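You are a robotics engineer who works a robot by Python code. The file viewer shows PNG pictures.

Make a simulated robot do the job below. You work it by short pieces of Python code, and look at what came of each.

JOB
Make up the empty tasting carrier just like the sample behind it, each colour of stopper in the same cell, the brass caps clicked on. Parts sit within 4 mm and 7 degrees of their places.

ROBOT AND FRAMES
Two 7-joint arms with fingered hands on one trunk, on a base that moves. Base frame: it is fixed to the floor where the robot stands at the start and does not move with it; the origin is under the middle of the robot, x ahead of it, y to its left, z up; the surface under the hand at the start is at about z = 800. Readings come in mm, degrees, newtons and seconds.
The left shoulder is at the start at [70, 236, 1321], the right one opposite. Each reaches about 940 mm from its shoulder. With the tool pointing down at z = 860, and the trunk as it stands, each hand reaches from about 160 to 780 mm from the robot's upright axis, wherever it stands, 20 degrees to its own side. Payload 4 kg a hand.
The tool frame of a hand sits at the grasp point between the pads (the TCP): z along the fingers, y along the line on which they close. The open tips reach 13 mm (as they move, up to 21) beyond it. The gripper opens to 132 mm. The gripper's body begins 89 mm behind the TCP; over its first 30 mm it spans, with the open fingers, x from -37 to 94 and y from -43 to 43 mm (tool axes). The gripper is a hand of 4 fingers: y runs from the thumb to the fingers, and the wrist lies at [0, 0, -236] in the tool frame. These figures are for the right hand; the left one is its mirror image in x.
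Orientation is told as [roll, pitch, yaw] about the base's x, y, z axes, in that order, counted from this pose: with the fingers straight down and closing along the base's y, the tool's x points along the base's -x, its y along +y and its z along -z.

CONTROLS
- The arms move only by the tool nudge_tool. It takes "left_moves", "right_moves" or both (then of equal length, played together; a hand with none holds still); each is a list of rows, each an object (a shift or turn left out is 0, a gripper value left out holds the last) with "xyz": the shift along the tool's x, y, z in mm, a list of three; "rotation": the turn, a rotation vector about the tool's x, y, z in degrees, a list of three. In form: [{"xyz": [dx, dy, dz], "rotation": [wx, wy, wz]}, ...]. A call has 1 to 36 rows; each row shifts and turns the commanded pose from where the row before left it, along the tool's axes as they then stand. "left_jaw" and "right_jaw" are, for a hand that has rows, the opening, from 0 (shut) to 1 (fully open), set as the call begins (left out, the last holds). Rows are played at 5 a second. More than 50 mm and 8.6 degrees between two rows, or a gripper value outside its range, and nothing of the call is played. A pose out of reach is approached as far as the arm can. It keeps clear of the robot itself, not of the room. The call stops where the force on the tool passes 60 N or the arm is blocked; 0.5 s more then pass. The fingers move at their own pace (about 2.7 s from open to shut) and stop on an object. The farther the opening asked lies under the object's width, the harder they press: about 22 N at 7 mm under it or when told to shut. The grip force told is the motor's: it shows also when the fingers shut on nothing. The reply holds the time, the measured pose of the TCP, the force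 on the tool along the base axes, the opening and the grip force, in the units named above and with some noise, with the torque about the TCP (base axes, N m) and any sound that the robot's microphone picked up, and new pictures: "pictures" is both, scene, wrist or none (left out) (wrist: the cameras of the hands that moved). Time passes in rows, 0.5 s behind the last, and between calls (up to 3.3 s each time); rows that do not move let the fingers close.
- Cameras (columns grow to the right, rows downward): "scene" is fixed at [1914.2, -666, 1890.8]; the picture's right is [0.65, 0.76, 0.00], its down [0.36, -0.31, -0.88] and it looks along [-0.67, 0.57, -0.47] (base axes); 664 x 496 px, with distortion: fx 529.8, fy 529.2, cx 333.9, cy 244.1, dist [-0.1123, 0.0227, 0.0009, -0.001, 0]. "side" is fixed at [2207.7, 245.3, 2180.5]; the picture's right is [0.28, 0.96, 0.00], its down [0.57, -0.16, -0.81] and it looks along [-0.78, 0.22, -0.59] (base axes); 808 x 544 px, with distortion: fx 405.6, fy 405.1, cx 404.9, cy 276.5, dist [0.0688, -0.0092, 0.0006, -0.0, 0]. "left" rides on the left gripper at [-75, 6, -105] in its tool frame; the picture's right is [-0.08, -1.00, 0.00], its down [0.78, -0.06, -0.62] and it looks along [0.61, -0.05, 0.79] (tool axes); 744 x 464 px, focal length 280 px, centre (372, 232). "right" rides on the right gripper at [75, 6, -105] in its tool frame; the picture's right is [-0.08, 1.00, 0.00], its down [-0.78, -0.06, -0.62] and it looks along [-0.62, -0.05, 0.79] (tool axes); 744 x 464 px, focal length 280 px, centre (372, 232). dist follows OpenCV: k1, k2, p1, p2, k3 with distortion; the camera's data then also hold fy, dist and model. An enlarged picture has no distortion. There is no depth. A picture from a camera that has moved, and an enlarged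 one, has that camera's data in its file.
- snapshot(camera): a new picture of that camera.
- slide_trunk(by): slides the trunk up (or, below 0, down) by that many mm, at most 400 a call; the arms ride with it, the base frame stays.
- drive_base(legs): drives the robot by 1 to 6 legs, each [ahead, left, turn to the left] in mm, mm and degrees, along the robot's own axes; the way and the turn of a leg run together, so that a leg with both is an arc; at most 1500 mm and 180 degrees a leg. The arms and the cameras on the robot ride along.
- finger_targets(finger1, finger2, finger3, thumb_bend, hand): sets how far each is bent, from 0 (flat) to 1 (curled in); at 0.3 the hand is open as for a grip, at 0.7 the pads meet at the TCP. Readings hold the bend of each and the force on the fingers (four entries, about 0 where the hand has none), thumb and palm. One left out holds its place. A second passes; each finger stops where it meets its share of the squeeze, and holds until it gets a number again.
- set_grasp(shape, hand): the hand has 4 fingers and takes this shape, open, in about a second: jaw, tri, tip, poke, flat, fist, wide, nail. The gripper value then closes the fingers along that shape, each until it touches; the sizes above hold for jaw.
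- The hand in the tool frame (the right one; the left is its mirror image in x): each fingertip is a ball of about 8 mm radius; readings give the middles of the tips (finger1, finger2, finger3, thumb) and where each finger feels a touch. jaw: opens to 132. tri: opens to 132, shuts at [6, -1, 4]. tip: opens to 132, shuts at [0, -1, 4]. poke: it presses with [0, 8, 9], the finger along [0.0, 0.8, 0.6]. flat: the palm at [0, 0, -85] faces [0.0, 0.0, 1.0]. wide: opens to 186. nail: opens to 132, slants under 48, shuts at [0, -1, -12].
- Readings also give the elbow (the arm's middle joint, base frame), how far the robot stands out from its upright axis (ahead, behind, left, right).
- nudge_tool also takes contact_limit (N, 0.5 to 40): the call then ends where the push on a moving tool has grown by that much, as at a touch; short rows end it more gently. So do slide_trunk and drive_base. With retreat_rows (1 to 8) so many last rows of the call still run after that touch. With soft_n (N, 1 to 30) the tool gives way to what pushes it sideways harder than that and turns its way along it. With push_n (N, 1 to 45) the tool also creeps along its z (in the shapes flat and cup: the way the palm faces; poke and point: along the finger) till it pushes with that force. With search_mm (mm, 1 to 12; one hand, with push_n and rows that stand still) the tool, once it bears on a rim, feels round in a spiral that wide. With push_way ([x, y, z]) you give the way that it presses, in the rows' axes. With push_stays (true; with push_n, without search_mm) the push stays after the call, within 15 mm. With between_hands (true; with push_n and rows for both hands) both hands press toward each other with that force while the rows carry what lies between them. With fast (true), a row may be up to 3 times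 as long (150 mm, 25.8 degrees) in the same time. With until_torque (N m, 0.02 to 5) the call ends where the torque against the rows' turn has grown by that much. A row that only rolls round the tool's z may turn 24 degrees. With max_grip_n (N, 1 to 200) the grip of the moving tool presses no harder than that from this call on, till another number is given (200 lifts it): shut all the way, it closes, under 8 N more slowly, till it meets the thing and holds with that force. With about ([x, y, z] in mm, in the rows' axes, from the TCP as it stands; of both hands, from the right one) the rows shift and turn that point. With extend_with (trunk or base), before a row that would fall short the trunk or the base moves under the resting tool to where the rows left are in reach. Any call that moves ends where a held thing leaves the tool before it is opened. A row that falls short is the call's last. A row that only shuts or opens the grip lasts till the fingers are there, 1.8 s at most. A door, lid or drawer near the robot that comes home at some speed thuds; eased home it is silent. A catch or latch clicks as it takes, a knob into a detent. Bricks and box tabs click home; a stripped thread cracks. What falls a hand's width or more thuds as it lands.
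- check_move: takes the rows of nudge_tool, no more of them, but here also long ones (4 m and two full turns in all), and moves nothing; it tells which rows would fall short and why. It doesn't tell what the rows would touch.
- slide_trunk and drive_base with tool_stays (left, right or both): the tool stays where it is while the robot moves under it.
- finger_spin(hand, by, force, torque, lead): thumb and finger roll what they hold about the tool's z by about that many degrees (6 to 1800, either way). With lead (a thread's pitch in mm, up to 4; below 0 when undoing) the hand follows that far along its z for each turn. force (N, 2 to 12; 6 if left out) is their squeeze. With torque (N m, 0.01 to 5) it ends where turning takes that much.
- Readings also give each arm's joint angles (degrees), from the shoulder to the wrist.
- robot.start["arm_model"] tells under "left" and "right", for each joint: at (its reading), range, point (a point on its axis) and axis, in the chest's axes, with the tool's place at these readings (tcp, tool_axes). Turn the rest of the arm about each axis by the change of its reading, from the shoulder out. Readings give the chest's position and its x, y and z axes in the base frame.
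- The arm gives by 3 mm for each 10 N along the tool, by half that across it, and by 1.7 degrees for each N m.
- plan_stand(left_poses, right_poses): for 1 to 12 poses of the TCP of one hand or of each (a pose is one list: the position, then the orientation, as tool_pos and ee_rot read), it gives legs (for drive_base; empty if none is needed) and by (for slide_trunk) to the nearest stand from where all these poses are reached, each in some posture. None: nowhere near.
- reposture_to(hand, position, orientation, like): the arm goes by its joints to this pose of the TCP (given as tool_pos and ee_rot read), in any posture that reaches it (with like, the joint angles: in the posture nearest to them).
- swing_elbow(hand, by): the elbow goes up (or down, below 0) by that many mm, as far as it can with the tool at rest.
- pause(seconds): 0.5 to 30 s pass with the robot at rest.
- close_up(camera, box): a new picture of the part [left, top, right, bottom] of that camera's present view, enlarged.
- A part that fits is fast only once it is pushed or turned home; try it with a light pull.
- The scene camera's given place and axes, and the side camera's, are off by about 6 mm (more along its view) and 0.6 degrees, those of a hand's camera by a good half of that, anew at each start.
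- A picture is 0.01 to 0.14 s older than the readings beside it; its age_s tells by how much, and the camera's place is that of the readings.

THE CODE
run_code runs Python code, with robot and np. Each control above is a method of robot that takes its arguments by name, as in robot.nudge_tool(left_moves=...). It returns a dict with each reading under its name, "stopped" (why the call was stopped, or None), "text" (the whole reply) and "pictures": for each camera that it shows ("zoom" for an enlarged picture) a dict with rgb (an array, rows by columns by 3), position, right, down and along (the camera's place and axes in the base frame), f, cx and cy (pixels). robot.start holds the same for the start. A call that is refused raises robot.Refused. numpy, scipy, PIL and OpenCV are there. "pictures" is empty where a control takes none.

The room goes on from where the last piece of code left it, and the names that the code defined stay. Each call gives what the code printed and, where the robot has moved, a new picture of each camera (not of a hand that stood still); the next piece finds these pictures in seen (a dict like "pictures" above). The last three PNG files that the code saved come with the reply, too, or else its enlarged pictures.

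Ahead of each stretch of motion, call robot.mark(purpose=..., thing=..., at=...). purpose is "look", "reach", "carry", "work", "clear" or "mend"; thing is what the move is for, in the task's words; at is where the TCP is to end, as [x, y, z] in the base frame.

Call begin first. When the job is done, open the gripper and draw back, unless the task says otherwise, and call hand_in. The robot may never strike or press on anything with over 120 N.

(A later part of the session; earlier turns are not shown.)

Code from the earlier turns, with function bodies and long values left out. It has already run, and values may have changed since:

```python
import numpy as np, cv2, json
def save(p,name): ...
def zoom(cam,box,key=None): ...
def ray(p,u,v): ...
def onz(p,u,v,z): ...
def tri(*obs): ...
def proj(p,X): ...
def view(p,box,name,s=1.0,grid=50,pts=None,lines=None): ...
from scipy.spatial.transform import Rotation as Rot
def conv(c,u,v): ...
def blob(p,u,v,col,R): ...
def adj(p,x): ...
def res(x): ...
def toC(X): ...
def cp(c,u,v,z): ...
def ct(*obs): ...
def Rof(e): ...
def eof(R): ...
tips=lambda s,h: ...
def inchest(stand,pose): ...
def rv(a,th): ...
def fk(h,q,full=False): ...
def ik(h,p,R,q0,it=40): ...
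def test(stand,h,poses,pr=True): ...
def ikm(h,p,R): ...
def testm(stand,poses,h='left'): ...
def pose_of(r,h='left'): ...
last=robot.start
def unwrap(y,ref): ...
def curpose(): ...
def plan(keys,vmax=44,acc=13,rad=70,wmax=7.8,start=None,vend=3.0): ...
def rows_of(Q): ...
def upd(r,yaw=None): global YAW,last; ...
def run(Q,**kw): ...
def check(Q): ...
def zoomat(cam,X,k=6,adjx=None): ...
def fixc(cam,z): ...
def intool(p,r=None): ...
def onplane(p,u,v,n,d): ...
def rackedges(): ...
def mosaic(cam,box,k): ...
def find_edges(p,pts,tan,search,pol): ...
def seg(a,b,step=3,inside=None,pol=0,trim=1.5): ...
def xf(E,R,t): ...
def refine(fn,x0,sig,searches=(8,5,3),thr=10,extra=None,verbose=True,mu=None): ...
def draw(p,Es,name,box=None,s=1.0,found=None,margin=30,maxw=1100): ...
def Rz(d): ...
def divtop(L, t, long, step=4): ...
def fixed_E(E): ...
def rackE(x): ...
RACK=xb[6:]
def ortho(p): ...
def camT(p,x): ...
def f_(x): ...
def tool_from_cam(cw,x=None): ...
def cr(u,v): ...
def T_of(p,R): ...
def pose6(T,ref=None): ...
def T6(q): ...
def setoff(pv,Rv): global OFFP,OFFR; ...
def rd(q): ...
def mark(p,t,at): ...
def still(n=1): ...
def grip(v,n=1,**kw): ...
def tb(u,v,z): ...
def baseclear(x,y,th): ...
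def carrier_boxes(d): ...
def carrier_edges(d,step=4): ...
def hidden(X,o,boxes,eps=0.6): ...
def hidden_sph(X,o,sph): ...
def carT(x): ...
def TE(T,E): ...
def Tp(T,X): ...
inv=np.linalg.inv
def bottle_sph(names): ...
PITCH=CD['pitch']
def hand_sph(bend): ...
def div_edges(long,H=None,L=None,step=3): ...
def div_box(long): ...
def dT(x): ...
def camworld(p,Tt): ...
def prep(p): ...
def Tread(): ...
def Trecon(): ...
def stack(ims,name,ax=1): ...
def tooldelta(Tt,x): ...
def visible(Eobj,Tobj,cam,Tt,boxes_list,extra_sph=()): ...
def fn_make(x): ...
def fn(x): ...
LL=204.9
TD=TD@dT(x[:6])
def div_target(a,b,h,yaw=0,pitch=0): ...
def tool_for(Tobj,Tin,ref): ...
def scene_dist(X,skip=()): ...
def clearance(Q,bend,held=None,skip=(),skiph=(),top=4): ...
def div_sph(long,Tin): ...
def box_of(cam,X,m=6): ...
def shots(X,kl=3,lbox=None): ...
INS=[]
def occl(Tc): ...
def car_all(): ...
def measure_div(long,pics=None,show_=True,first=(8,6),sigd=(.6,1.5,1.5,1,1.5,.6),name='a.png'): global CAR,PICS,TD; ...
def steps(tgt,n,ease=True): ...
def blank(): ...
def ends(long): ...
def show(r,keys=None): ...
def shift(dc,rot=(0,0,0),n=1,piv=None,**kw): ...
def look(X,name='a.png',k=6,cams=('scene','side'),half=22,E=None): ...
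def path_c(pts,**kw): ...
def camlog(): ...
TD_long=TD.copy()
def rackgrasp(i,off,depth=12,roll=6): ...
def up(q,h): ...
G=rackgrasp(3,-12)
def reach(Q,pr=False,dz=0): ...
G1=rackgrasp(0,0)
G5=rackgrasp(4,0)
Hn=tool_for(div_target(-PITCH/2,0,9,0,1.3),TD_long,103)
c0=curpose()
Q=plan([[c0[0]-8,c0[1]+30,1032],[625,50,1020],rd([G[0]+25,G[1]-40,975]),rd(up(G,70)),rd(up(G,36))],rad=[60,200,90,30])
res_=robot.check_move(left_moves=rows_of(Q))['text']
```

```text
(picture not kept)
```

```python
INRACK=[0,2,3,4]
def measure_rack():
    Tt=Trecon(); Es=rackE(RACK); E=np.vstack([Es[i] for i in INRACK])
    pic=prep(mosaic('left',box_of('left',E[:,:3],10),2)); I=np.eye(4); x=np.zeros(6)
    for se in[(16,10,6),(4,3)]:
        T1=tooldelta(Tt,x); v=visible(E,I,camworld(pic,T1),T1,[])
        x=refine(lambda x:[(camworld(pic,tooldelta(Tt,x)),E[v])],x,[2,2,1.5,.3,.3,.4],searches=se,mu=np.zeros(6))
    T1=tooldelta(Tt,x); print('dTool',x,refine.sd); setoff(T1[:3,3],T1[:3,:3]); draw(camworld(pic,T1),[E[v]],'a.png',maxw=600); return x
x=measure_rack()
print('now',pose6(Trecon()),'goal',np.round(G,2))
if np.abs(x[:3]).max()<4:
    run(plan([rd(up(G,18)),rd(G)],rad=8,vmax=20,acc=8)); grip(0.0); print(last['text'].split('left_touch')[1][:110])
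```

```text
n,med|r|: [(191, 0.1)]
n,med|r|: [(199, 0.1)]
dTool [ 0.67  1.93 -0.06  0.17  0.14 -0.01] [0.06 0.26 0.07 0.05 0.04 0.02]
offset [ 1.03 -2.71  2.75] [ 0.   -0.17 -0.15]
a.png origin 57 0 scale 0.6529
now [490.87 433.11 887.25   5.96   0.07 100.95] goal [492.48 430.22 852.07   6.     0.   100.68]
t=36.8; stopped=None; tool_pos=[492.1, 424.8, 854.8]; ee_rot=[6.0, 0.0, 100.4]; contact_force=[-0.7, 0.1, 0.0]; torque=[0.0, 0.01, 0.0]; grip_width=12.5; finger forces=[0.0, 0.0, 0.0, 0.0, 0.1, 0.0]; joint angles=[74.1, 84.7, -136.5, 79.2, -33.5, 9.5, -76.2]
t=38.3; stopped=None; tool_pos=[492.2, 424.6, 854.7]; ee_rot=[6.0, 0.0, 100.3]; contact_force=[0.3, -0.6, -0.4]; torque=[0.0, 0.0, 0.0]; grip_width=0.0; finger forces=[6.5, 6.6, 6.7, 0.0, 19.9, 0.0]; joint angles=[74.1, 84.6, -136.5, 79.2, -33.5, 9.6, -76.2]
  >> left_mean force: [-0.25, 0.03, 0.05]
: [[-23.0, 1.2, 4.8], [-0.3, 0.9, 4.7], [23.1, 0.6, 4.3], [0.8, -3.5, 4.2]]
left_joint angles: [74.1, 84.6, -1
at 38 s; pictures: scene, left, side, a.png
```

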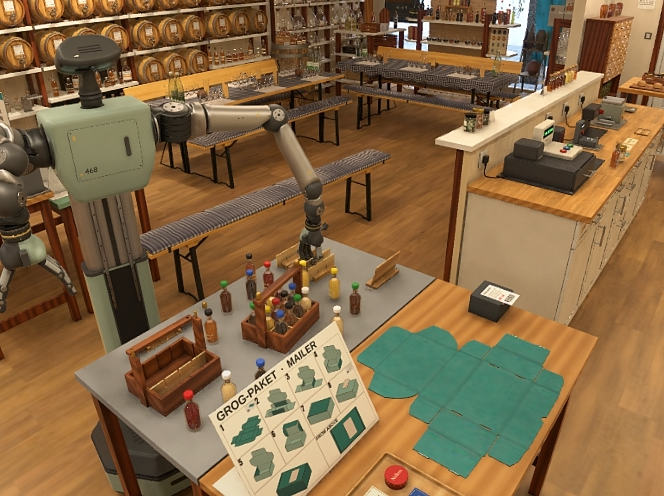

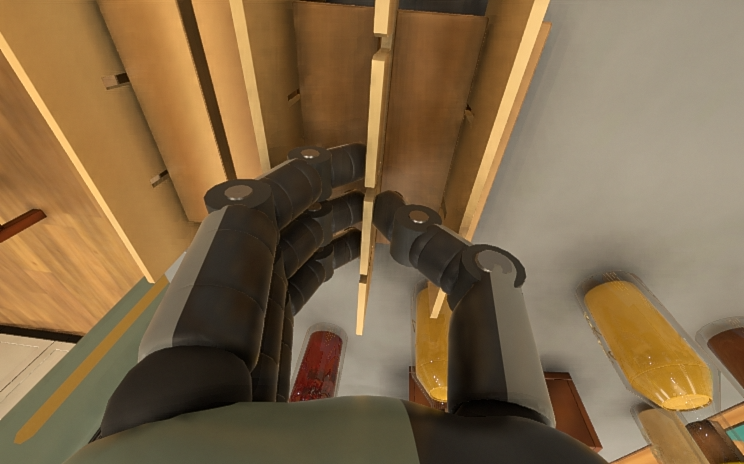

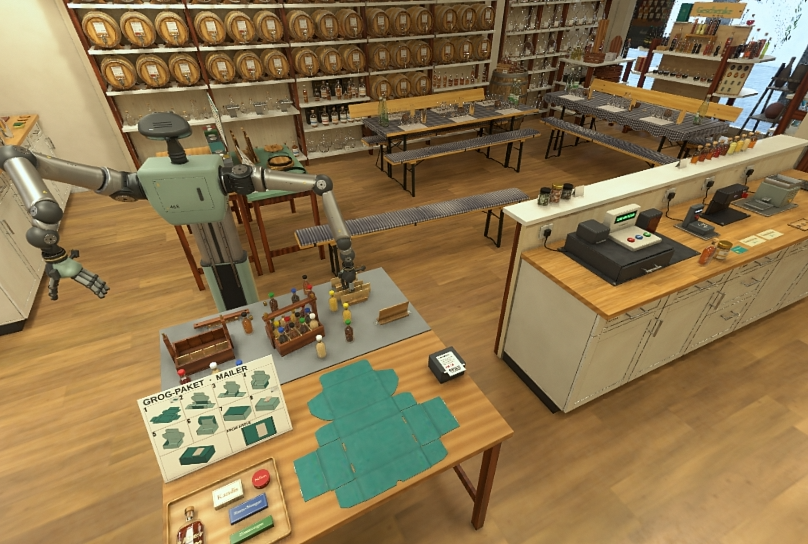

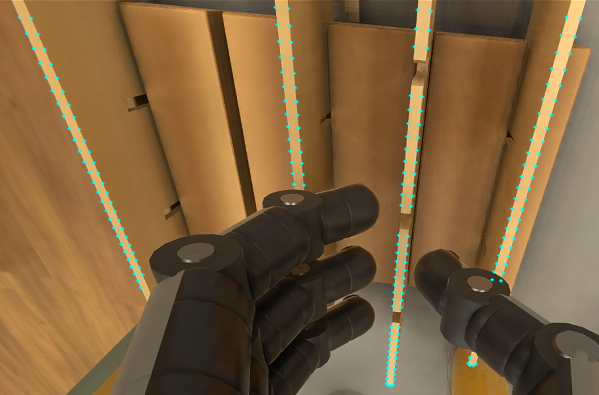

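```python
def useoff(p,r):
    global OFFP,OFFR
    OFFP=np.array(p,float); OFFR=Rot.from_rotvec(np.radians(r)).as_matrix()
OFFCAR=([1.3,-0.6,2.3],[0.05,0.1,-0.22]); OFFRACK=([1.1,-2.5,2.3],[0,-0.1,-0.15])
def go(Q,**kw):
    t=robot.check_move(left_moves=rows_of(Q))['text']
    if 'every row is in reach' not in t: print(t); raise RuntimeError('short')
    return run(Q,**kw)
def grabbed(i):
    global TD
    T=inv(Trecon())@T_of(np.array([RACK[3*i],RACK[3*i+1],RACK[15]]),Rz(RACK[3*i+2])); print('in tool',T[:3,3])
    TD=TD_long.copy(); TD[0,3]=T[0,3]; TD[2,3]=T[2,3]; INRACK.remove(i)
grabbed(3); c0=curpose(); useoff(*OFFCAR)
Hn=tool_for(div_target(-PITCH/2-1,0,9,0,1.3),TD,103)
Q=plan([up(list(c0),75),[c0[0]+30,c0[1]-35,1000],[600,90,1010],rd([Hn[0]-28,Hn[1]+15,1030]),rd(up(Hn,45)),rd(Hn)],rad=[30,90,200,70,25],acc=11)
print(len(Q)); clearance(Q[4:],last['left_bend'],div_sph(True,TD),top=6); reach(Q)
```

```text
in tool [-14.62  -0.77  -8.23]
28
clear: [(('held', 'carrier'), (6.7, 23.0)), (('held', 'posts'), (9.0, 23.0)), (('held', 'yellow1'), (30.2, 1.5)), (('held', 'sample'), (32.2, 6.0)), (('hand', 'posts'), (33.8, 14.75)), (('held', 'rack'), (39.2, 0.0))]
joint margins [27, 34, 36, 29, 25, 21, 18, 16, 13, 10, 8, 9, 13, 16, 18, 20, 21, 22, 23, 24, 24, 23, 21, 20, 19, 18, 18]
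at 38 s; pictures: none, as the robot has not moved
```

```python
mark('carry','second long divider',rd(tool_for(div_target(-PITCH/2,0,-57),TD,103)))
go(Q)
Tl=measure_div(True,first=(14,10,6),sigd=(1,2,1.5,1,2,1))
```

```text
t=44.9; stopped=None; tool_pos=[700.0, -286.5, 921.5]; ee_rot=[6.2, -1.3, 103.0]; contact_force=[0.6, 0.3, -0.1]; torque=[0.03, 0.01, 0.0]; grip_width=0.0; finger forces=[6.8, 6.4, 7.0, 0.0, 20.5, 0.0]; joint angles=[78.2, -3.0, -116.1, 68.2, -63.3, 4.2, 0.6]
n,med|r|: [(564, 0.21), (601, 0.2), (375, 0.19)]
dDiv [ 0.38 -0.26  0.14 -0.54 -1.64 -0.3 ] dTool [ 0.61  0.68 -0.6  -0.03  0.38 -0.02] dCar [ 0.06  0.03 -0.01]
offset [ 0.69 -1.28  2.9 ] [ 0.08 -0.28 -0.2 ]
bottom ends [[-23.34, -102.12, 6.86], [-22.1, 102.75, 10.28]] top ends [[-24.62, -103.04, 62.44], [-23.38, 101.83, 65.86]]
at 45 s; pictures: scene, left, side, a.png
```

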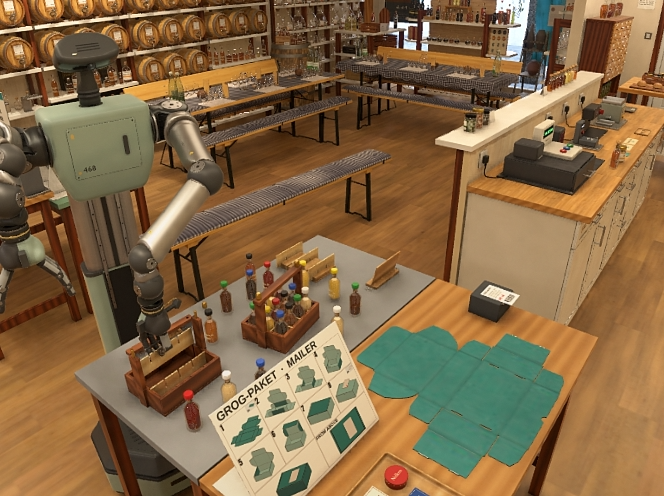

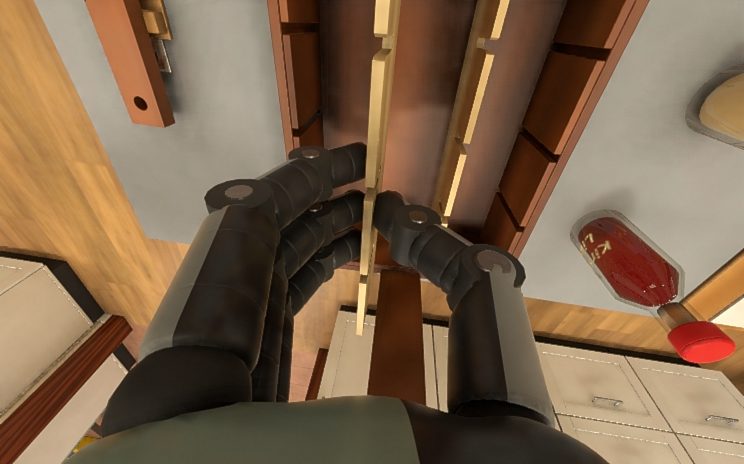

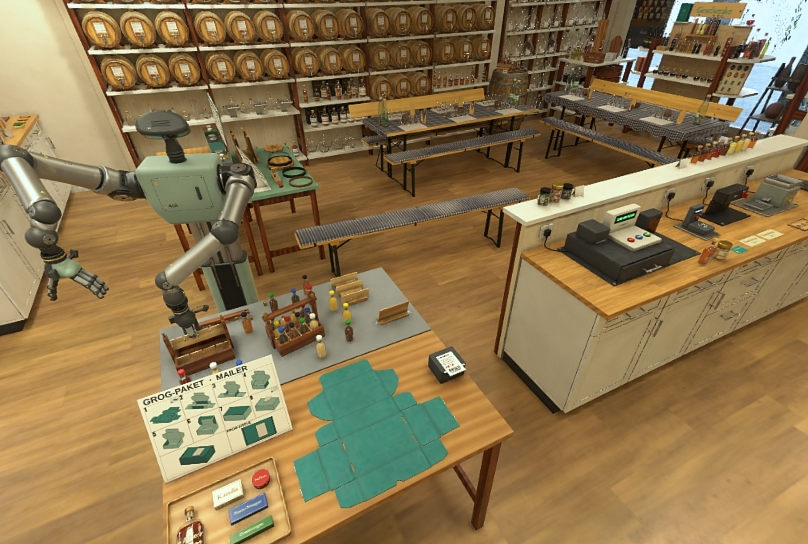

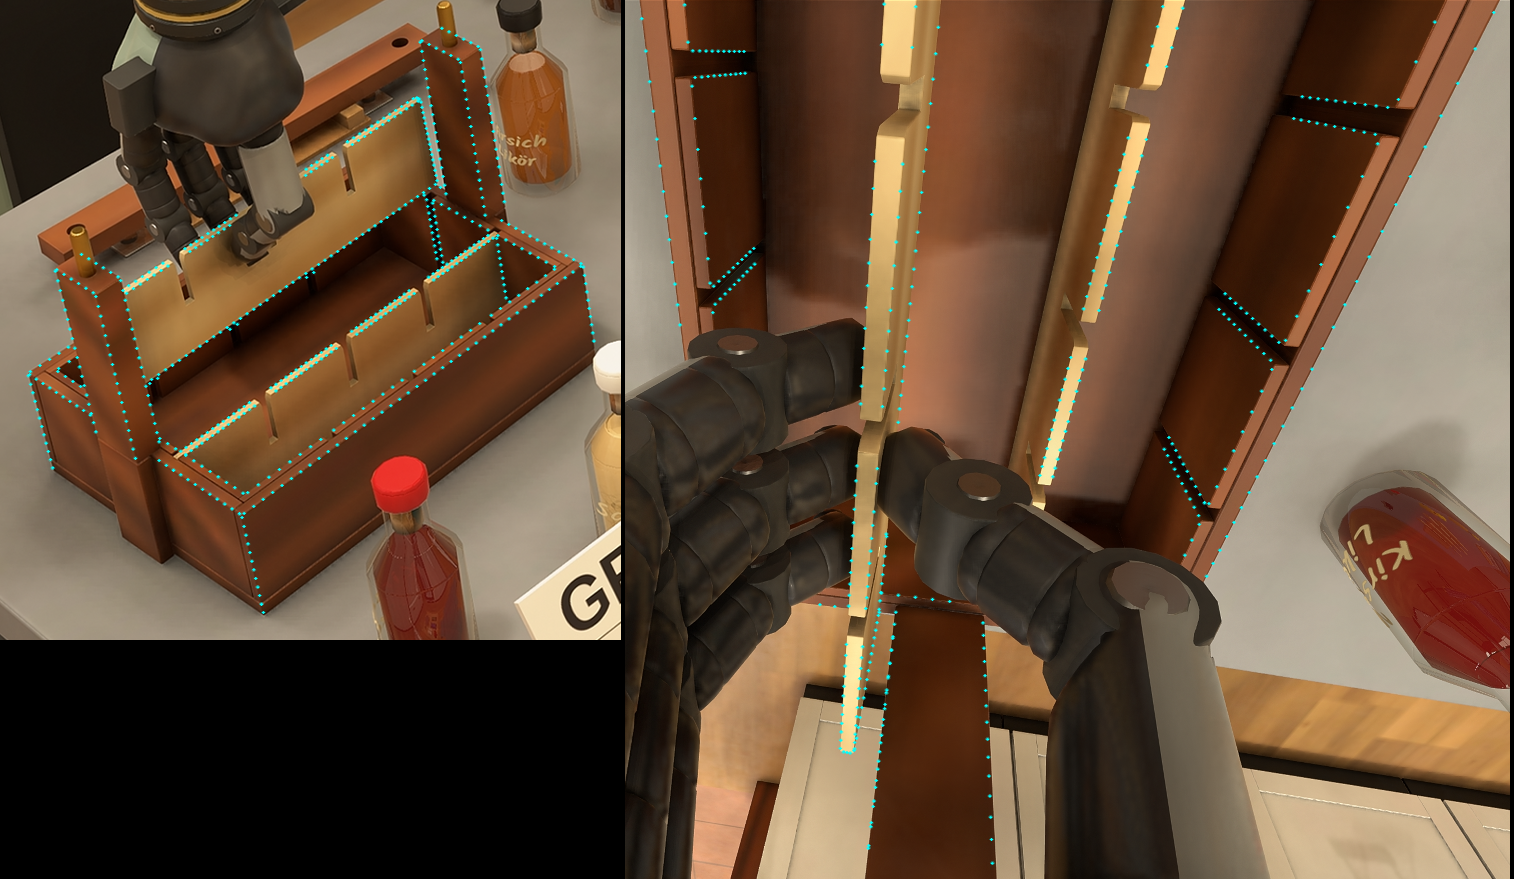

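```python
H2=tool_for(div_target(-PITCH/2,0.3,1.5+2.5,0,1.4),TD,103)
run(steps(rd(H2),3))
Tl=measure_div(True,first=(8,6),show_=False); blank()
```

```text
t=46.0; stopped=None; tool_pos=[698.9, -286.8, 915.1]; ee_rot=[7.7, -1.7, 103.4]; contact_force=[0.8, 0.7, -0.4]; torque=[-0.05, -0.01, -0.05]; grip_width=0.0; finger forces=[6.9, 6.5, 7.0, 0.0, 20.4, 0.1]; joint angles=[77.4, -3.7, -116.3, 65.6, -63.5, 6.1, -0.5]
n,med|r|: [(564, 0.21), (596, 0.17), (385, 0.2)]
dDiv [-0.01  0.15 -0.   -0.06 -0.02  0.  ] dTool [-0.27 -0.49  0.98  0.31 -0.31  0.05] dCar [0.01 0.   0.  ]
offset [ 0.96 -0.79  1.92] [-0.23  0.03 -0.25]
bottom ends [[-25.07, -101.91, 0.55], [-25.51, 102.91, 6.03]] top ends [[-25.27, -103.4, 56.13], [-25.71, 101.42, 61.61]]
at 46 s; pictures: scene, left, side, z.png
```

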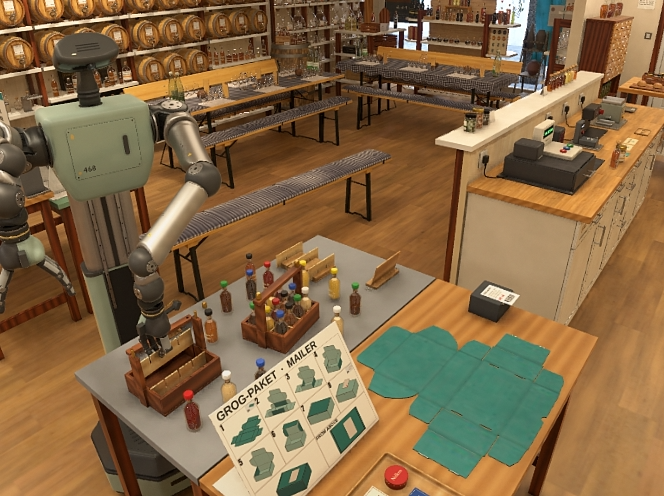

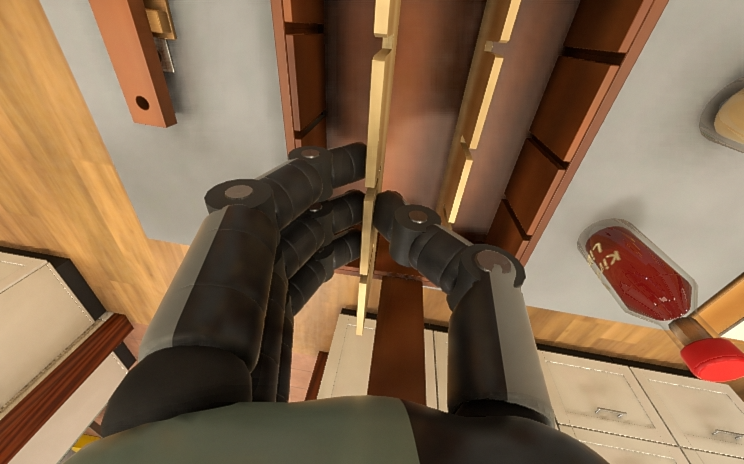

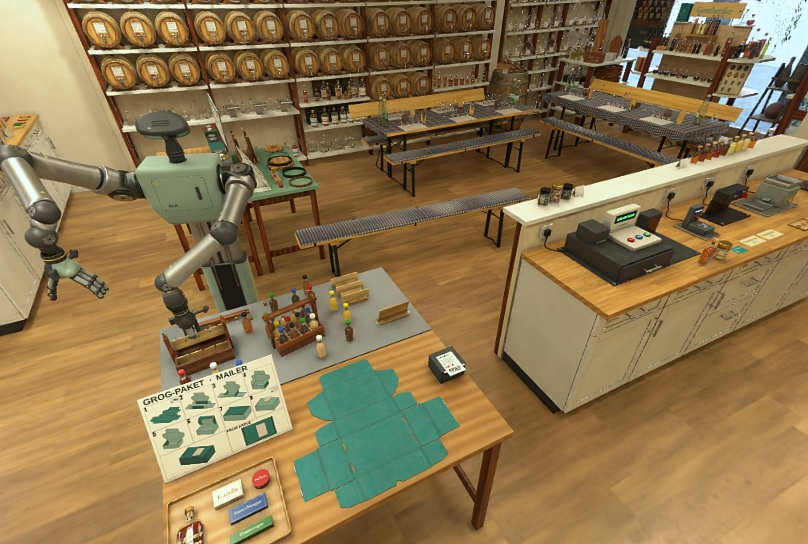

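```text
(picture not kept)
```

```python
mark('work','second long divider',rd(tool_for(div_target(-PITCH/2,0,-57),TD,103)))
path_c([[0,-0.1,-0.9],[0,-0.2,-1.9],[0,-0.3,-2.9],[0,-0.3,-3.8,-0.15,0,0],[0,-0.2,-4.6,-0.35,0,0],[0,-0.1,-5.4,-0.6,0,0],[0,0.1,-6.4,-0.9,0,0],[0,0.3,-7.8,-1.2,0,0],[0,0.5,-9.5,-1.5,0,0]],contact_limit=2.5)
Tl=measure_div(True,first=(6,4),show_=False); blank()
```

```text
t=48.1; stopped=None; tool_pos=[697.8, -287.4, 905.8]; ee_rot=[7.4, -0.5, 103.3]; contact_force=[0.5, -0.7, 0.5]; torque=[0.0, -0.05, -0.02]; grip_width=0.0; finger forces=[7.1, 6.6, 6.9, 0.0, 20.5, 0.0]; joint angles=[76.4, -2.8, -116.5, 66.2, -61.5, 4.6, -0.9]
n,med|r|: [(570, 0.21), (572, 0.19), (383, 0.22)]
dDiv [ 0.02 -0.21 -0.05  0.06 -0.03 -0.1 ] dTool [ 1.1   1.34 -0.56 -0.37  0.33  0.05] dCar [ 0.   -0.01 -0.01]
offset [-0.14 -2.13  2.48] [ 0.13 -0.3  -0.3 ]
bottom ends [[-25.18, -102.59, -7.22], [-25.12, 102.31, -6.8]] top ends [[-25.3, -102.7, 48.38], [-25.24, 102.2, 48.8]]
at 48 s; pictures: scene, left, side, z.png
```

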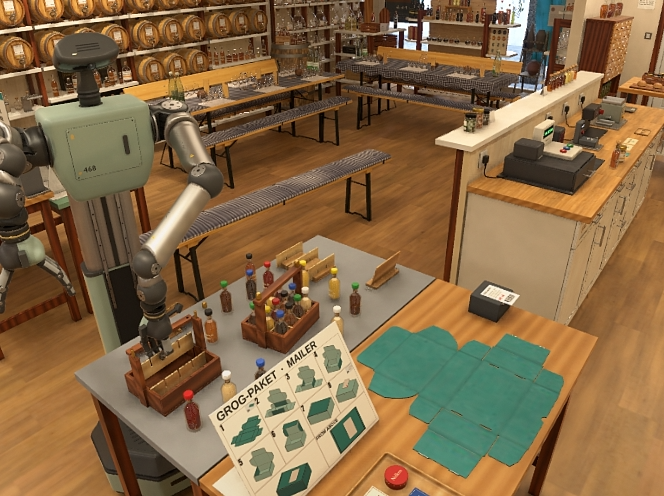

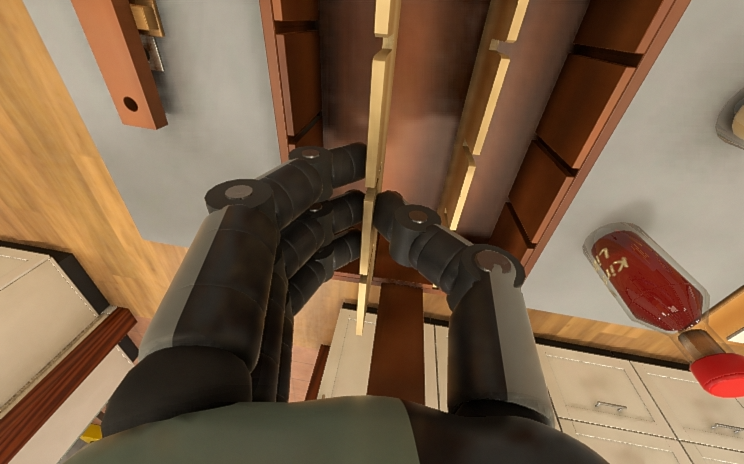

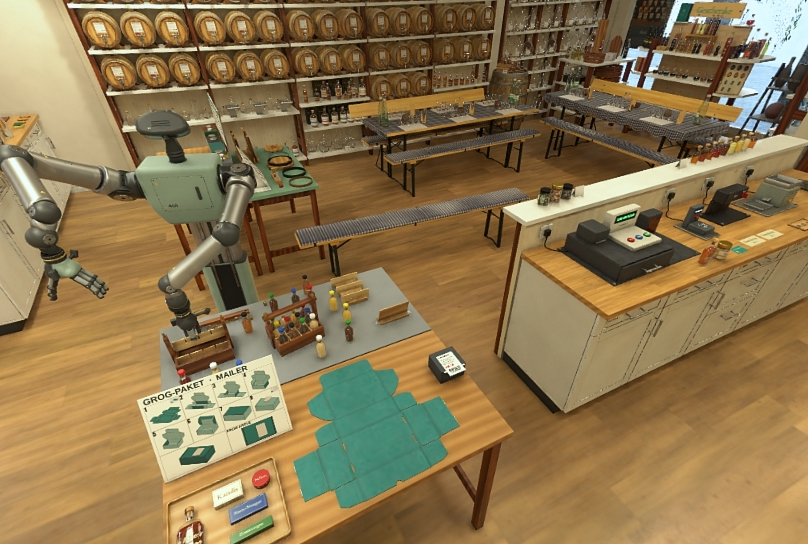

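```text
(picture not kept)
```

```python
EST=Trecon(); MOFF=np.array([0.9,-1.4,2.3]); MOFFR=Rot.from_rotvec(np.radians([0.03,0,-0.22])).as_matrix()
OFFP=np.zeros(3); OFFR=np.eye(3)
def Trecon(): return EST.copy()
def curpose(): return pose6(EST)
def rd(q): return list(q)
def setoff(p,R):
    global EST
    EST=T_of(p,R); p0,R0_=pose_of(last); print('reading-vision',p0-p,np.degrees(Rot.from_matrix(R0_@R.T).as_rotvec()))
def from_reading():
    global EST
    p0,R0_=pose_of(last); EST=T_of(p0-MOFF,MOFFR.T@R0_)
def run(Q,**kw):
    global EST
    r=robot.nudge_tool(left_moves=rows_of(Q),**kw); upd(r,Q[-1][5] if not r['stopped'] else None)
    EST=T6(Q[-1]); d=pose_of(r)[0]-MOFF-EST[:3,3]
    if r['stopped'] or np.linalg.norm(d)>5 or 'push_n' in kw: from_reading(); print('  (pose from reading; off by',d,')')
    return r
def mark(p,t,at): robot.mark(purpose=p,thing=t,at=[round(float(v),1) for v in np.array(at[:3])+MOFF])
zs=[3,8,13,18,23,28,33,38,42,45,47,48.5,49.5,50.3]
path_c([[0,0.1*min(1,z/10),-z] for z in zs],contact_limit=4)
Tl=measure_div(True,first=(6,4),show_=False); blank()
top=Tp(Tl,[[0,-LL/2,0],[0,LL/2,0]])
if top[:,2].max()<0:
    INS.append((T_of(np.r_[top.mean(0)[:2],-1.55],np.eye(3)),True)); TD_long=TD.copy()
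    c0=curpose(); mark('clear','second long divider',[c0[0],c0[1],1000]); grip(0.10)
```

```text
t=51.2; stopped=None; tool_pos=[699.5, -286.5, 855.2]; ee_rot=[7.5, -0.3, 103.3]; contact_force=[-1.3, -0.6, 2.9]; torque=[-0.03, 0.02, 0.03]; grip_width=0.0; finger forces=[7.9, 7.3, 6.6, 0.0, 20.7, 0.0]; joint angles=[70.7, -6.3, -119.8, 56.2, -57.7, 5.5, -5.4]
n,med|r|: [(525, 0.16), (559, 0.2), (339, 0.23)]
dDiv [ 0.25 -0.    0.16  0.    0.38 -0.17] dTool [ 0.1  -0.44  0.16 -0.1  -0.15  0.02] dCar [ 0.01  0.   -0.  ]
reading-vision [ 1.48 -0.89  2.02] [ 0.01 -0.1  -0.32]
bottom ends [[-25.48, -103.04, -57.0], [-24.89, 101.86, -57.03]] top ends [[-25.35, -103.03, -1.4], [-24.76, 101.87, -1.43]]
t=52.4; stopped=None; tool_pos=[697.9, -286.2, 854.6]; ee_rot=[7.5, -0.4, 103.4]; contact_force=[-0.7, 0.1, -0.5]; torque=[-0.04, 0.0, -0.01]; grip_width=14.3; finger forces=[0.0, 0.1, 0.0, 0.0, 0.0, 0.0]; joint angles=[70.7, -6.3, -119.9, 56.0, -57.7, 5.5, -5.5]
  >> left_mean force: [-0.6, -0.56, 1.33]
at 53 s; pictures: scene, left, side, z.png
```

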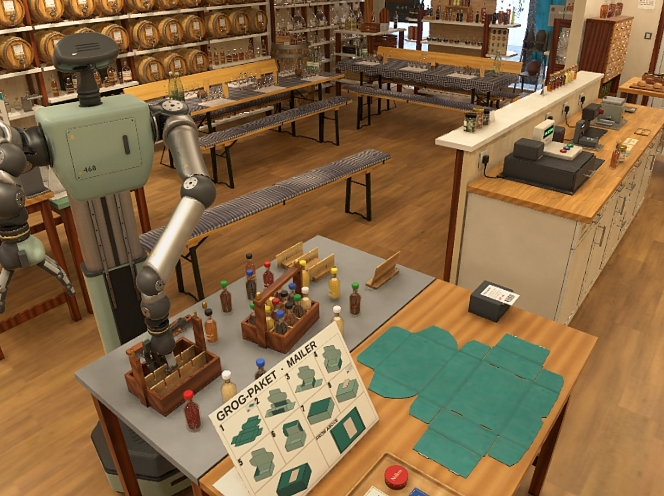

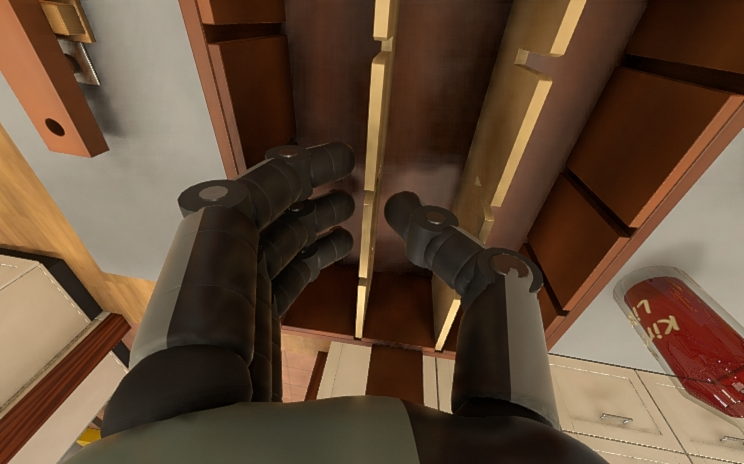

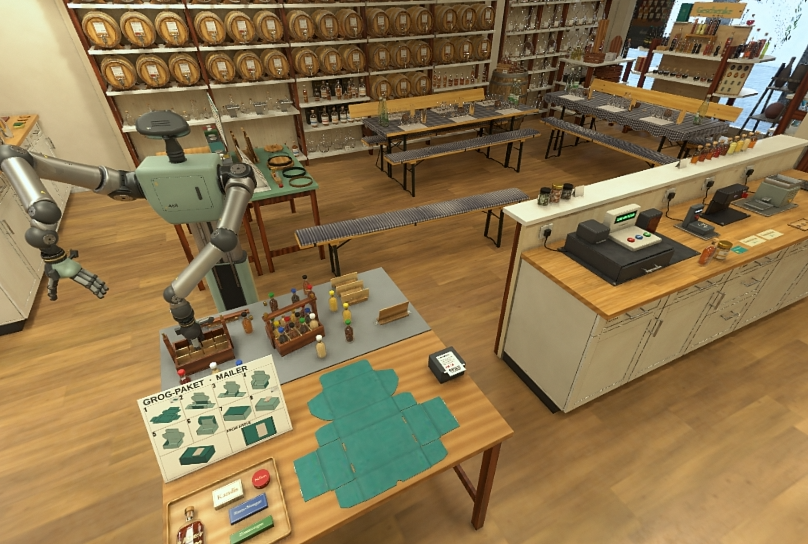

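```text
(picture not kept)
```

```python
def to_rack(i,name,first=None):
    global G
    G=rackgrasp(i,0,depth=8,roll=7); c0=curpose()
    k=[up(list(c0),110)] if first is None else first
    Q=plan(k+[[660,-200,1015],[605,50,1005],[G[0]+25,G[1]-40,970]+G[3:],up(G,70),up(G,30)],rad=[50]*len(k)+[80,200,90,30])
    print(len(Q)); clearance(Q[2:],last['left_bend']); reach(Q); return Q
Q=to_rack(4,'first short divider')
```

```text
26
clear: [(('hand', 'rack'), (12.2, 23.0)), (('hand', 'posts'), (15.8, 5.0)), (('hand', 'sample'), (20.4, 14.25)), (('hand', 'carrier'), (30.1, 0.0))]
joint margins [17, 19, 20, 21, 23, 24, 24, 24, 23, 22, 20, 19, 18, 17, 16, 16, 16, 17, 19, 21, 23, 28, 33, 36, 37]
at 53 s; pictures: none, as the robot has not moved
```

```python
mark('reach','first short divider',G); go(Q)
x=measure_rack()
print('now',pose6(Trecon()),'goal',np.round(G,2))
if np.abs(x[:3]).max()<5:
    run(plan([up(G,15),G],rad=8,vmax=20,acc=8)); grip(0.0); print(last['text'].split('left_touch')[1][:90])
```

```text
t=58.6; stopped=None; tool_pos=[536.9, 451.2, 885.5]; ee_rot=[6.9, -0.1, 100.3]; contact_force=[0.6, -0.1, 0.2]; torque=[0.0, 0.05, -0.01]; grip_width=14.5; finger forces=[0.0, 0.0, 0.0, 0.0, 0.1, 0.0]; joint angles=[72.7, 83.2, -125.5, 71.9, -45.2, 13.3, -81.7]
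  (pose from reading; off by [ 4.36  2.99 -2.86] )
n,med|r|: [(183, 0.1)]
n,med|r|: [(184, 0.11)]
dTool [-0.8   0.06  0.95 -0.01  0.05 -0.18] [0.03 0.07 0.11 0.04 0.04 0.03]
reading-vision [ 1.7  -1.46  1.35] [ 0.04 -0.05 -0.04]
a.png origin 0 0 scale 0.7712
now [535.2  452.66 884.15   6.95  -0.07 100.34] goal [531.64 449.61 856.06   7.     0.   100.66]
t=59.8; stopped=None; tool_pos=[530.8, 446.9, 857.8]; ee_rot=[7.0, 0.0, 100.8]; contact_force=[-0.2, -0.8, -0.2]; torque=[0.01, -0.01, -0.02]; grip_width=14.5; finger forces=[0.1, 0.1, 0.0, 0.1, 0.1, 0.0]; joint angles=[67.2, 79.6, -126.4, 69.3, -39.0, 15.1, -78.0]
t=61.3; stopped=None; tool_pos=[531.2, 446.7, 857.7]; ee_rot=[7.0, 0.0, 100.8]; contact_force=[0.2, -0.6, -1.0]; torque=[0.01, -0.01, 0.02]; grip_width=0.2; finger forces=[6.9, 6.6, 7.3, 0.0, 20.8, 0.0]; joint angles=[67.2, 79.6, -126.4, 69.3, -39.0, 15.1, -78.0]
  >> left_mean force: [0.24, 0.05, 0.42]
: [[-22.6, 1.4, 4.0], [-0.1, 1.6, 3.5], [23.4, 1.2, 5.7], [-0.1, -1.3, 4.0]]
left_joint an
at 61 s; pictures: scene, left, side, a.png
```

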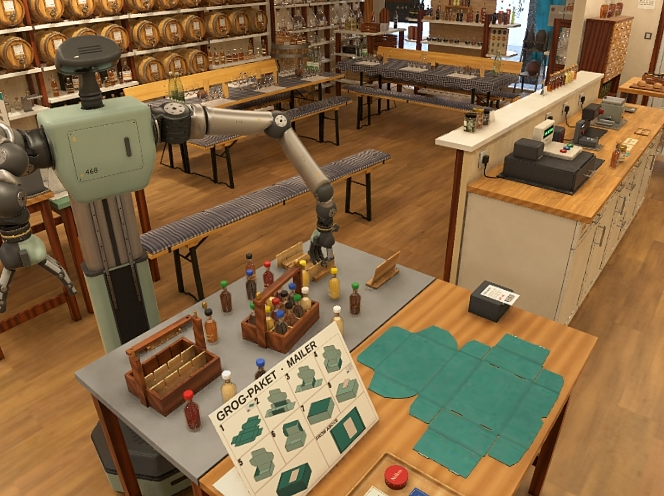

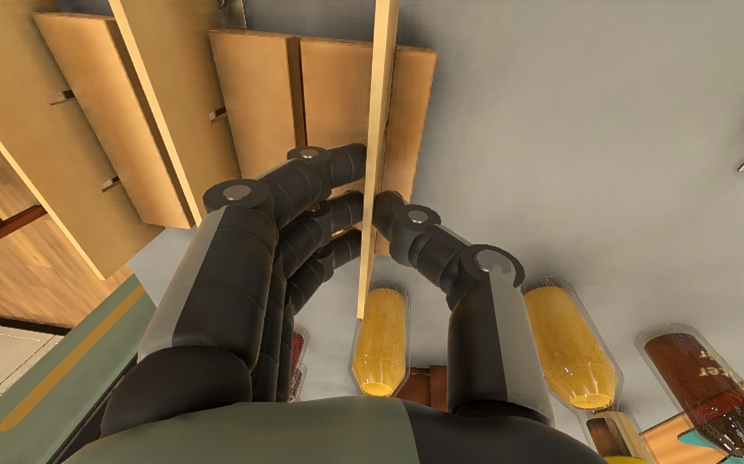

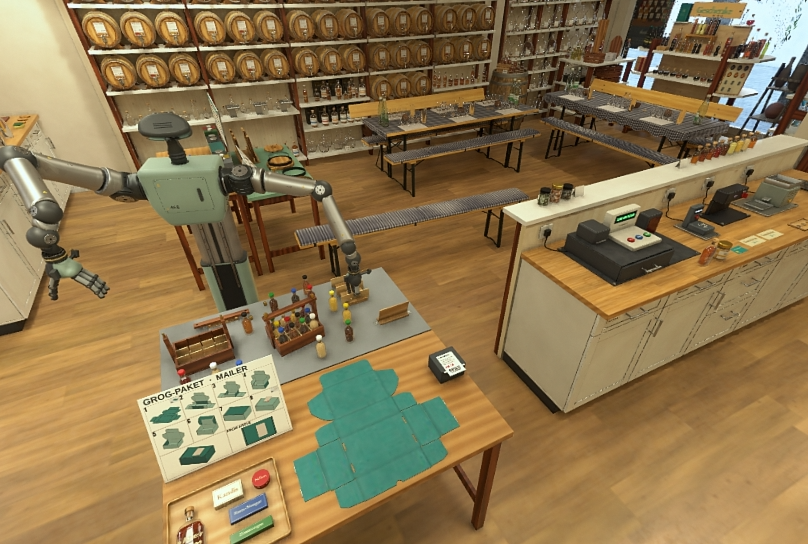

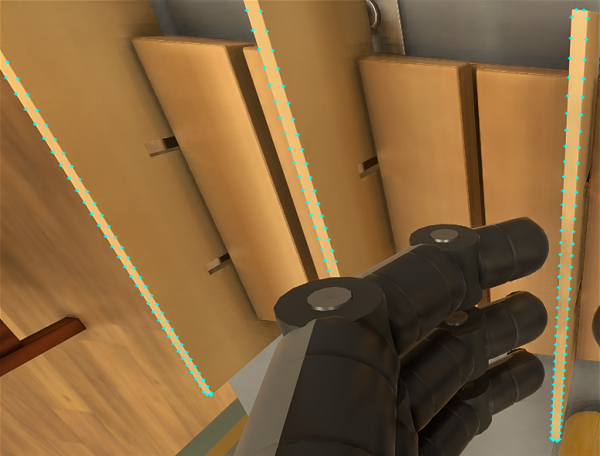

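```python
def rows_of(Q):
    rows=[]
    for a,b in zip(Q[:-1],Q[1:]):
        Ra,Rb=Rof(a[3:]),Rof(b[3:])
        rows.append(dict(xyz=((MOFFR@Ra).T@(b[:3]-a[:3])).round(3).tolist(),rotation=np.degrees(Rot.from_matrix(Ra.T@Rb).as_rotvec()).round(4).tolist()))
    return rows
grabbed(4); c0=curpose()
def carry_short(b,yw,bias):
    c0=curpose()
    H=tool_for(div_target(0,b+bias,9,yw,1.8),TD,103+yw); print(np.round(H,1))
    Q=plan([up(list(c0),80),[c0[0]+20,c0[1]-35,1000],[605,90,1015],[675,-150,1066],[H[0],H[1],1062]+H[3:],H],rad=[30,90,200,80,70],acc=11)
    print(len(Q)); clearance(Q[4:],last['left_bend'],div_sph(False,TD),top=6); reach(Q); return Q
Q=carry_short(-PITCH,90,1.0)
Hf=tool_for(div_target(0,-PITCH,-40,90,0),TD,193); clearance(np.array([Hf,Hf]),[0.67]*4)
```

```text
in tool [-0.    0.67 -3.94]
[ 733.3 -313.3  923.8    7.5   -2.1  193.8]
30
clear: [(('held', 'carrier'), (6.6, 25.0)), (('hand', 'posts'), (8.3, 25.0)), (('held', 'yellow1'), (8.6, 1.5)), (('held', 'posts'), (14.5, 15.5)), (('held', 'sample'), (23.3, 5.0)), (('held', 'rack'), (37.8, 0.0))]
joint margins [30, 35, 30, 24, 19, 16, 14, 13, 12, 11, 10, 10, 12, 15, 18, 20, 21, 23, 24, 25, 26, 26, 27, 25, 23, 22, 22, 22, 22]
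clear: [(('hand', 'posts'), (5.9, 1.0)), (('hand', 'carrier'), (24.1, 0.0)), (('hand', 'table'), (63.8, 0.0)), (('hand', 'red2'), (122.5, 1.0))]
at 61 s; pictures: none, as the robot has not moved
```

```python
def carry_short(b,yw,bias):
    c0=curpose()
    H=tool_for(div_target(0,b+bias,9,yw,1.8),TD,103+yw); print(np.round(H,1))
    Q=plan([up(list(c0),150),[605,90,1015],[675,-150,1068],[H[0],H[1],1062]+H[3:],H],rad=[55,200,80,70],acc=11)
    print(len(Q)); clearance(Q[3:],last['left_bend'],div_sph(False,TD),top=6,skiph=('rack',)); reach(Q); return Q
Q=carry_short(-PITCH,90,1.5)
mark('carry','first short divider',Hf); go(Q)
Tl=measure_div(False,first=(14,10,6),sigd=(1,2,1.5,1,2,1))
```

```text
[ 733.2 -312.8  923.8    7.5   -2.1  193.8]
31
clear: [(('held', 'carrier'), (6.6, 27.0)), (('hand', 'posts'), (8.8, 27.0)), (('held', 'posts'), (16.2, 17.5)), (('held', 'sample'), (27.8, 7.0)), (('held', 'yellow1'), (28.7, 0.0)), (('hand', 'sample'), (43.1, 8.5))]
joint margins [30, 35, 30, 23, 18, 16, 15, 14, 13, 11, 10, 8, 8, 11, 14, 17, 20, 22, 23, 24, 25, 26, 27, 27, 25, 23, 23, 22, 22, 22]
t=68.5; stopped=None; tool_pos=[738.6, -313.7, 929.5]; ee_rot=[7.7, -1.8, -166.2]; contact_force=[0.2, 0.1, -0.4]; torque=[-0.02, 0.01, 0.0]; grip_width=0.2; finger forces=[7.1, 7.2, 6.9, 0.0, 21.1, 0.1]; joint angles=[77.2, 1.0, -109.8, 70.0, -59.3, -3.3, 87.5]
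  (pose from reading; off by [4.51 0.47 3.38] )
n,med|r|: [(650, 0.16), (732, 0.16), (540, 0.33)]
dDiv [ 0.01  0.77  0.81  0.63 -0.35  0.02] dTool [-0.46 -2.13  0.13 -0.04  0.11 -0.14] dCar [ 0.02 -0.01 -0.  ]
reading-vision [1.36 0.73 2.17] [ 0.07 -0.11 -0.08]
bottom ends [[79.5, -51.39, 10.35], [-74.78, -51.69, 16.37]] top ends [[81.67, -51.46, 65.9], [-72.61, -51.76, 71.93]]
at 68 s; pictures: scene, left, side, a.png
```

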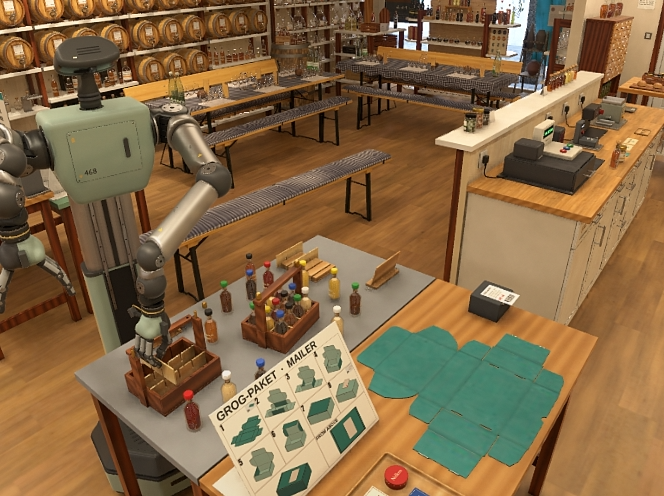

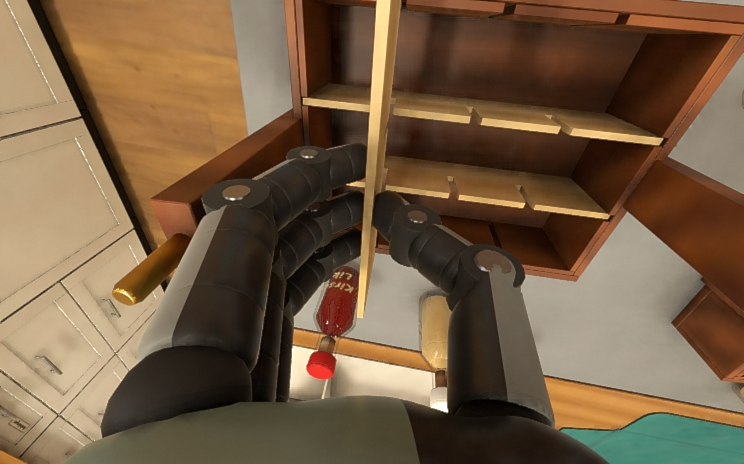

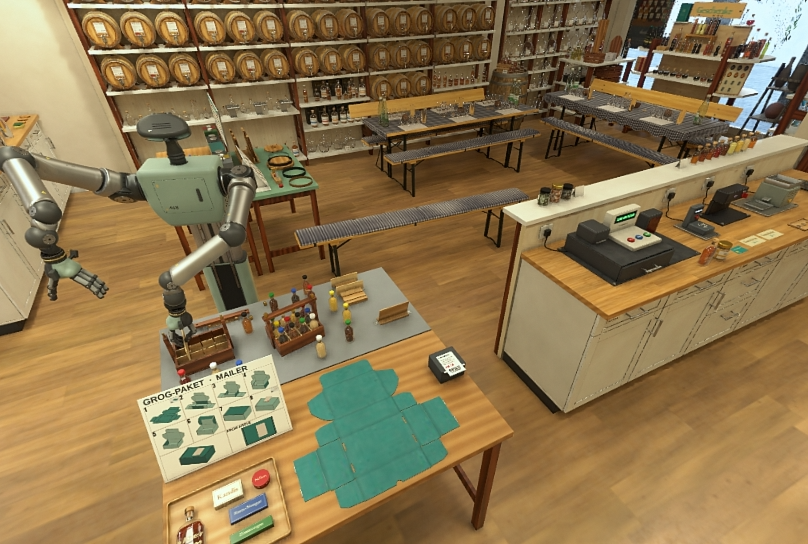

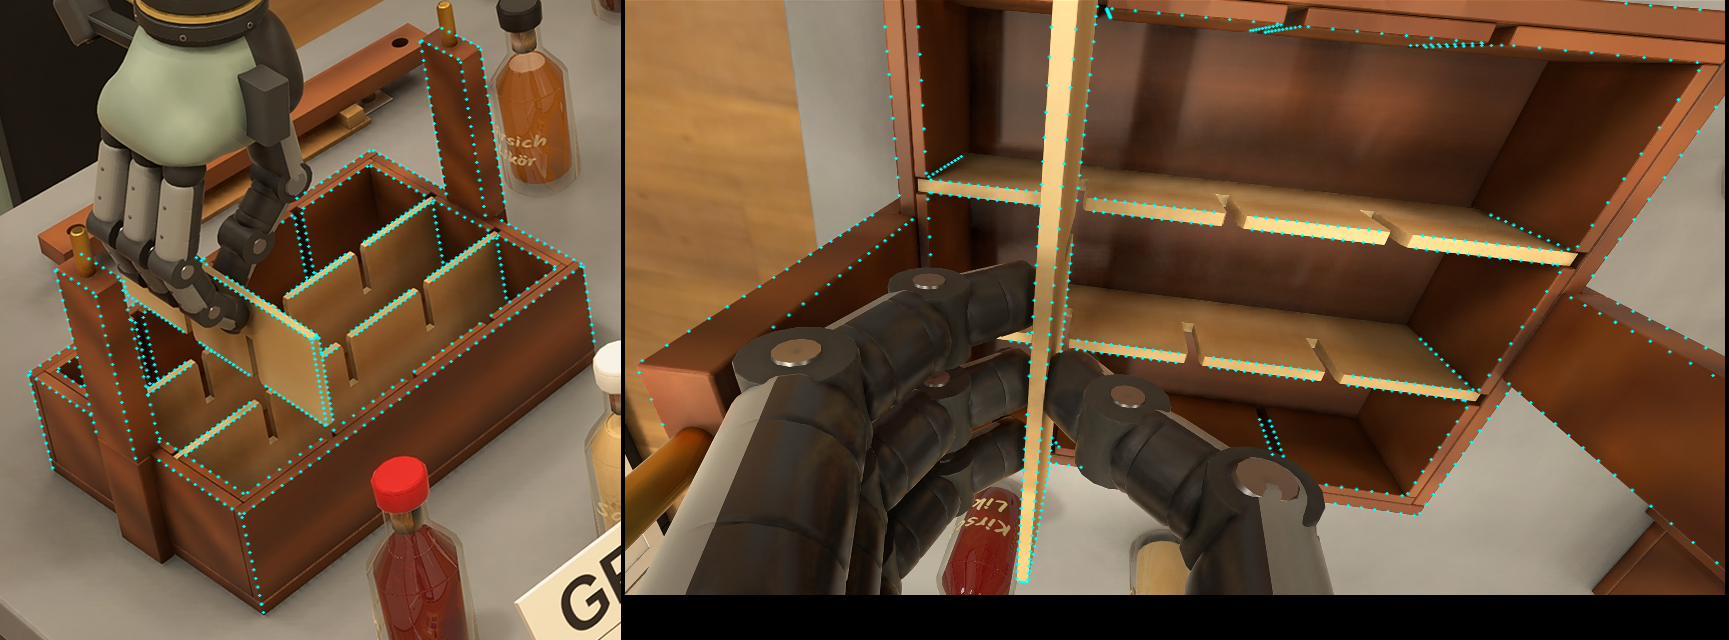

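```python
H2=tool_for(div_target(0,-PITCH,1.8+2.4,90,1.8),TD,193)
run(steps(H2,3))
Tl=measure_div(False,first=(8,6),show_=False); blank()
```

```text
t=69.4; stopped=None; tool_pos=[735.8, -315.0, 919.9]; ee_rot=[7.7, -1.8, -166.2]; contact_force=[-0.3, -0.3, -0.3]; torque=[-0.02, 0.01, -0.02]; grip_width=0.2; finger forces=[7.0, 7.0, 7.2, 0.0, 21.1, 0.0]; joint angles=[76.2, 0.7, -110.2, 69.2, -58.6, -3.8, 87.1]
n,med|r|: [(661, 0.17), (723, 0.15), (534, 0.29)]
dDiv [ 0.01  0.07  0.06 -0.   -0.    0.  ] dTool [ 0.14 -0.86 -0.28  0.    0.48  0.14] dCar [ 0.   -0.01 -0.01]
reading-vision [ 1.32 -0.05  1.99] [ 0.03 -0.15 -0.1 ]
bottom ends [[76.6, -51.14, 0.96], [-77.68, -51.54, 7.06]] top ends [[78.8, -51.25, 56.51], [-75.48, -51.65, 62.62]]
at 69 s; pictures: scene, left, side, z.png
```

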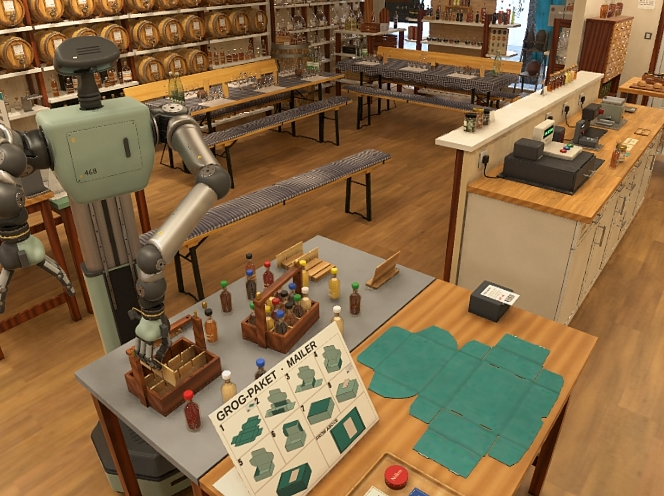

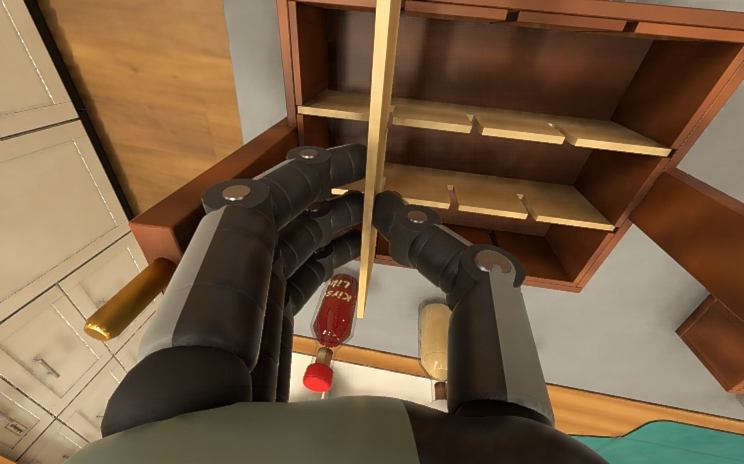

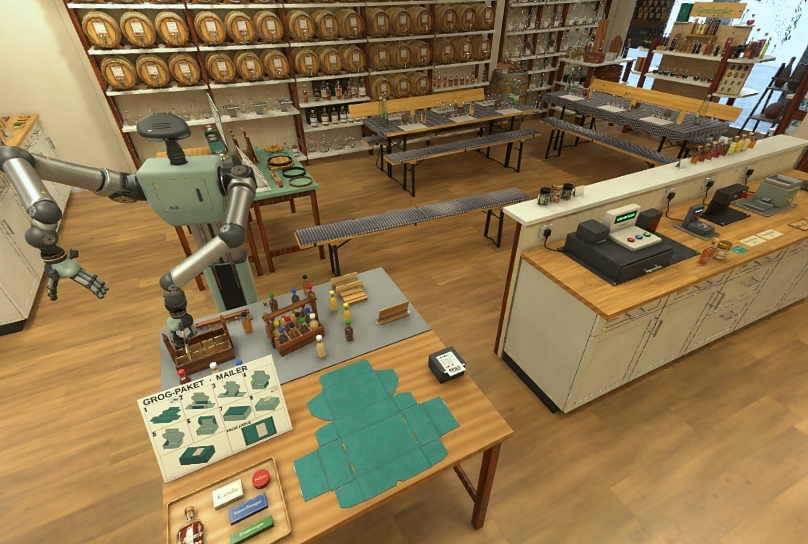

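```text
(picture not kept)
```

```python
path_c([[0.3,0.7,-0.2,0,0,-0.12]])
Tl=measure_div(False,first=(5,4),show_=False); blank()
```

```text
t=70.1; stopped=None; tool_pos=[735.5, -314.1, 918.3]; ee_rot=[7.7, -1.8, -166.2]; contact_force=[0.0, -0.1, 0.5]; torque=[-0.02, 0.01, -0.01]; grip_width=0.2; finger forces=[6.8, 6.7, 7.2, 0.0, 20.7, 0.0]; joint angles=[76.2, 0.8, -110.2, 69.4, -58.6, -3.8, 87.1]
n,med|r|: [(654, 0.16), (726, 0.15), (527, 0.27)]
dDiv [ 0.22  0.05 -0.11 -0.27  0.41  0.36] dTool [ 0.06 -0.06  0.26 -0.02  0.    0.09] dCar [ 0. -0.  0.]
reading-vision [0.83 0.16 0.33] [ 0.05 -0.15 -0.08]
bottom ends [[77.16, -50.25, 1.26], [-77.14, -51.56, 6.65]] top ends [[79.1, -49.94, 56.82], [-75.2, -51.25, 62.21]]
at 70 s; pictures: scene, side, z.png
```

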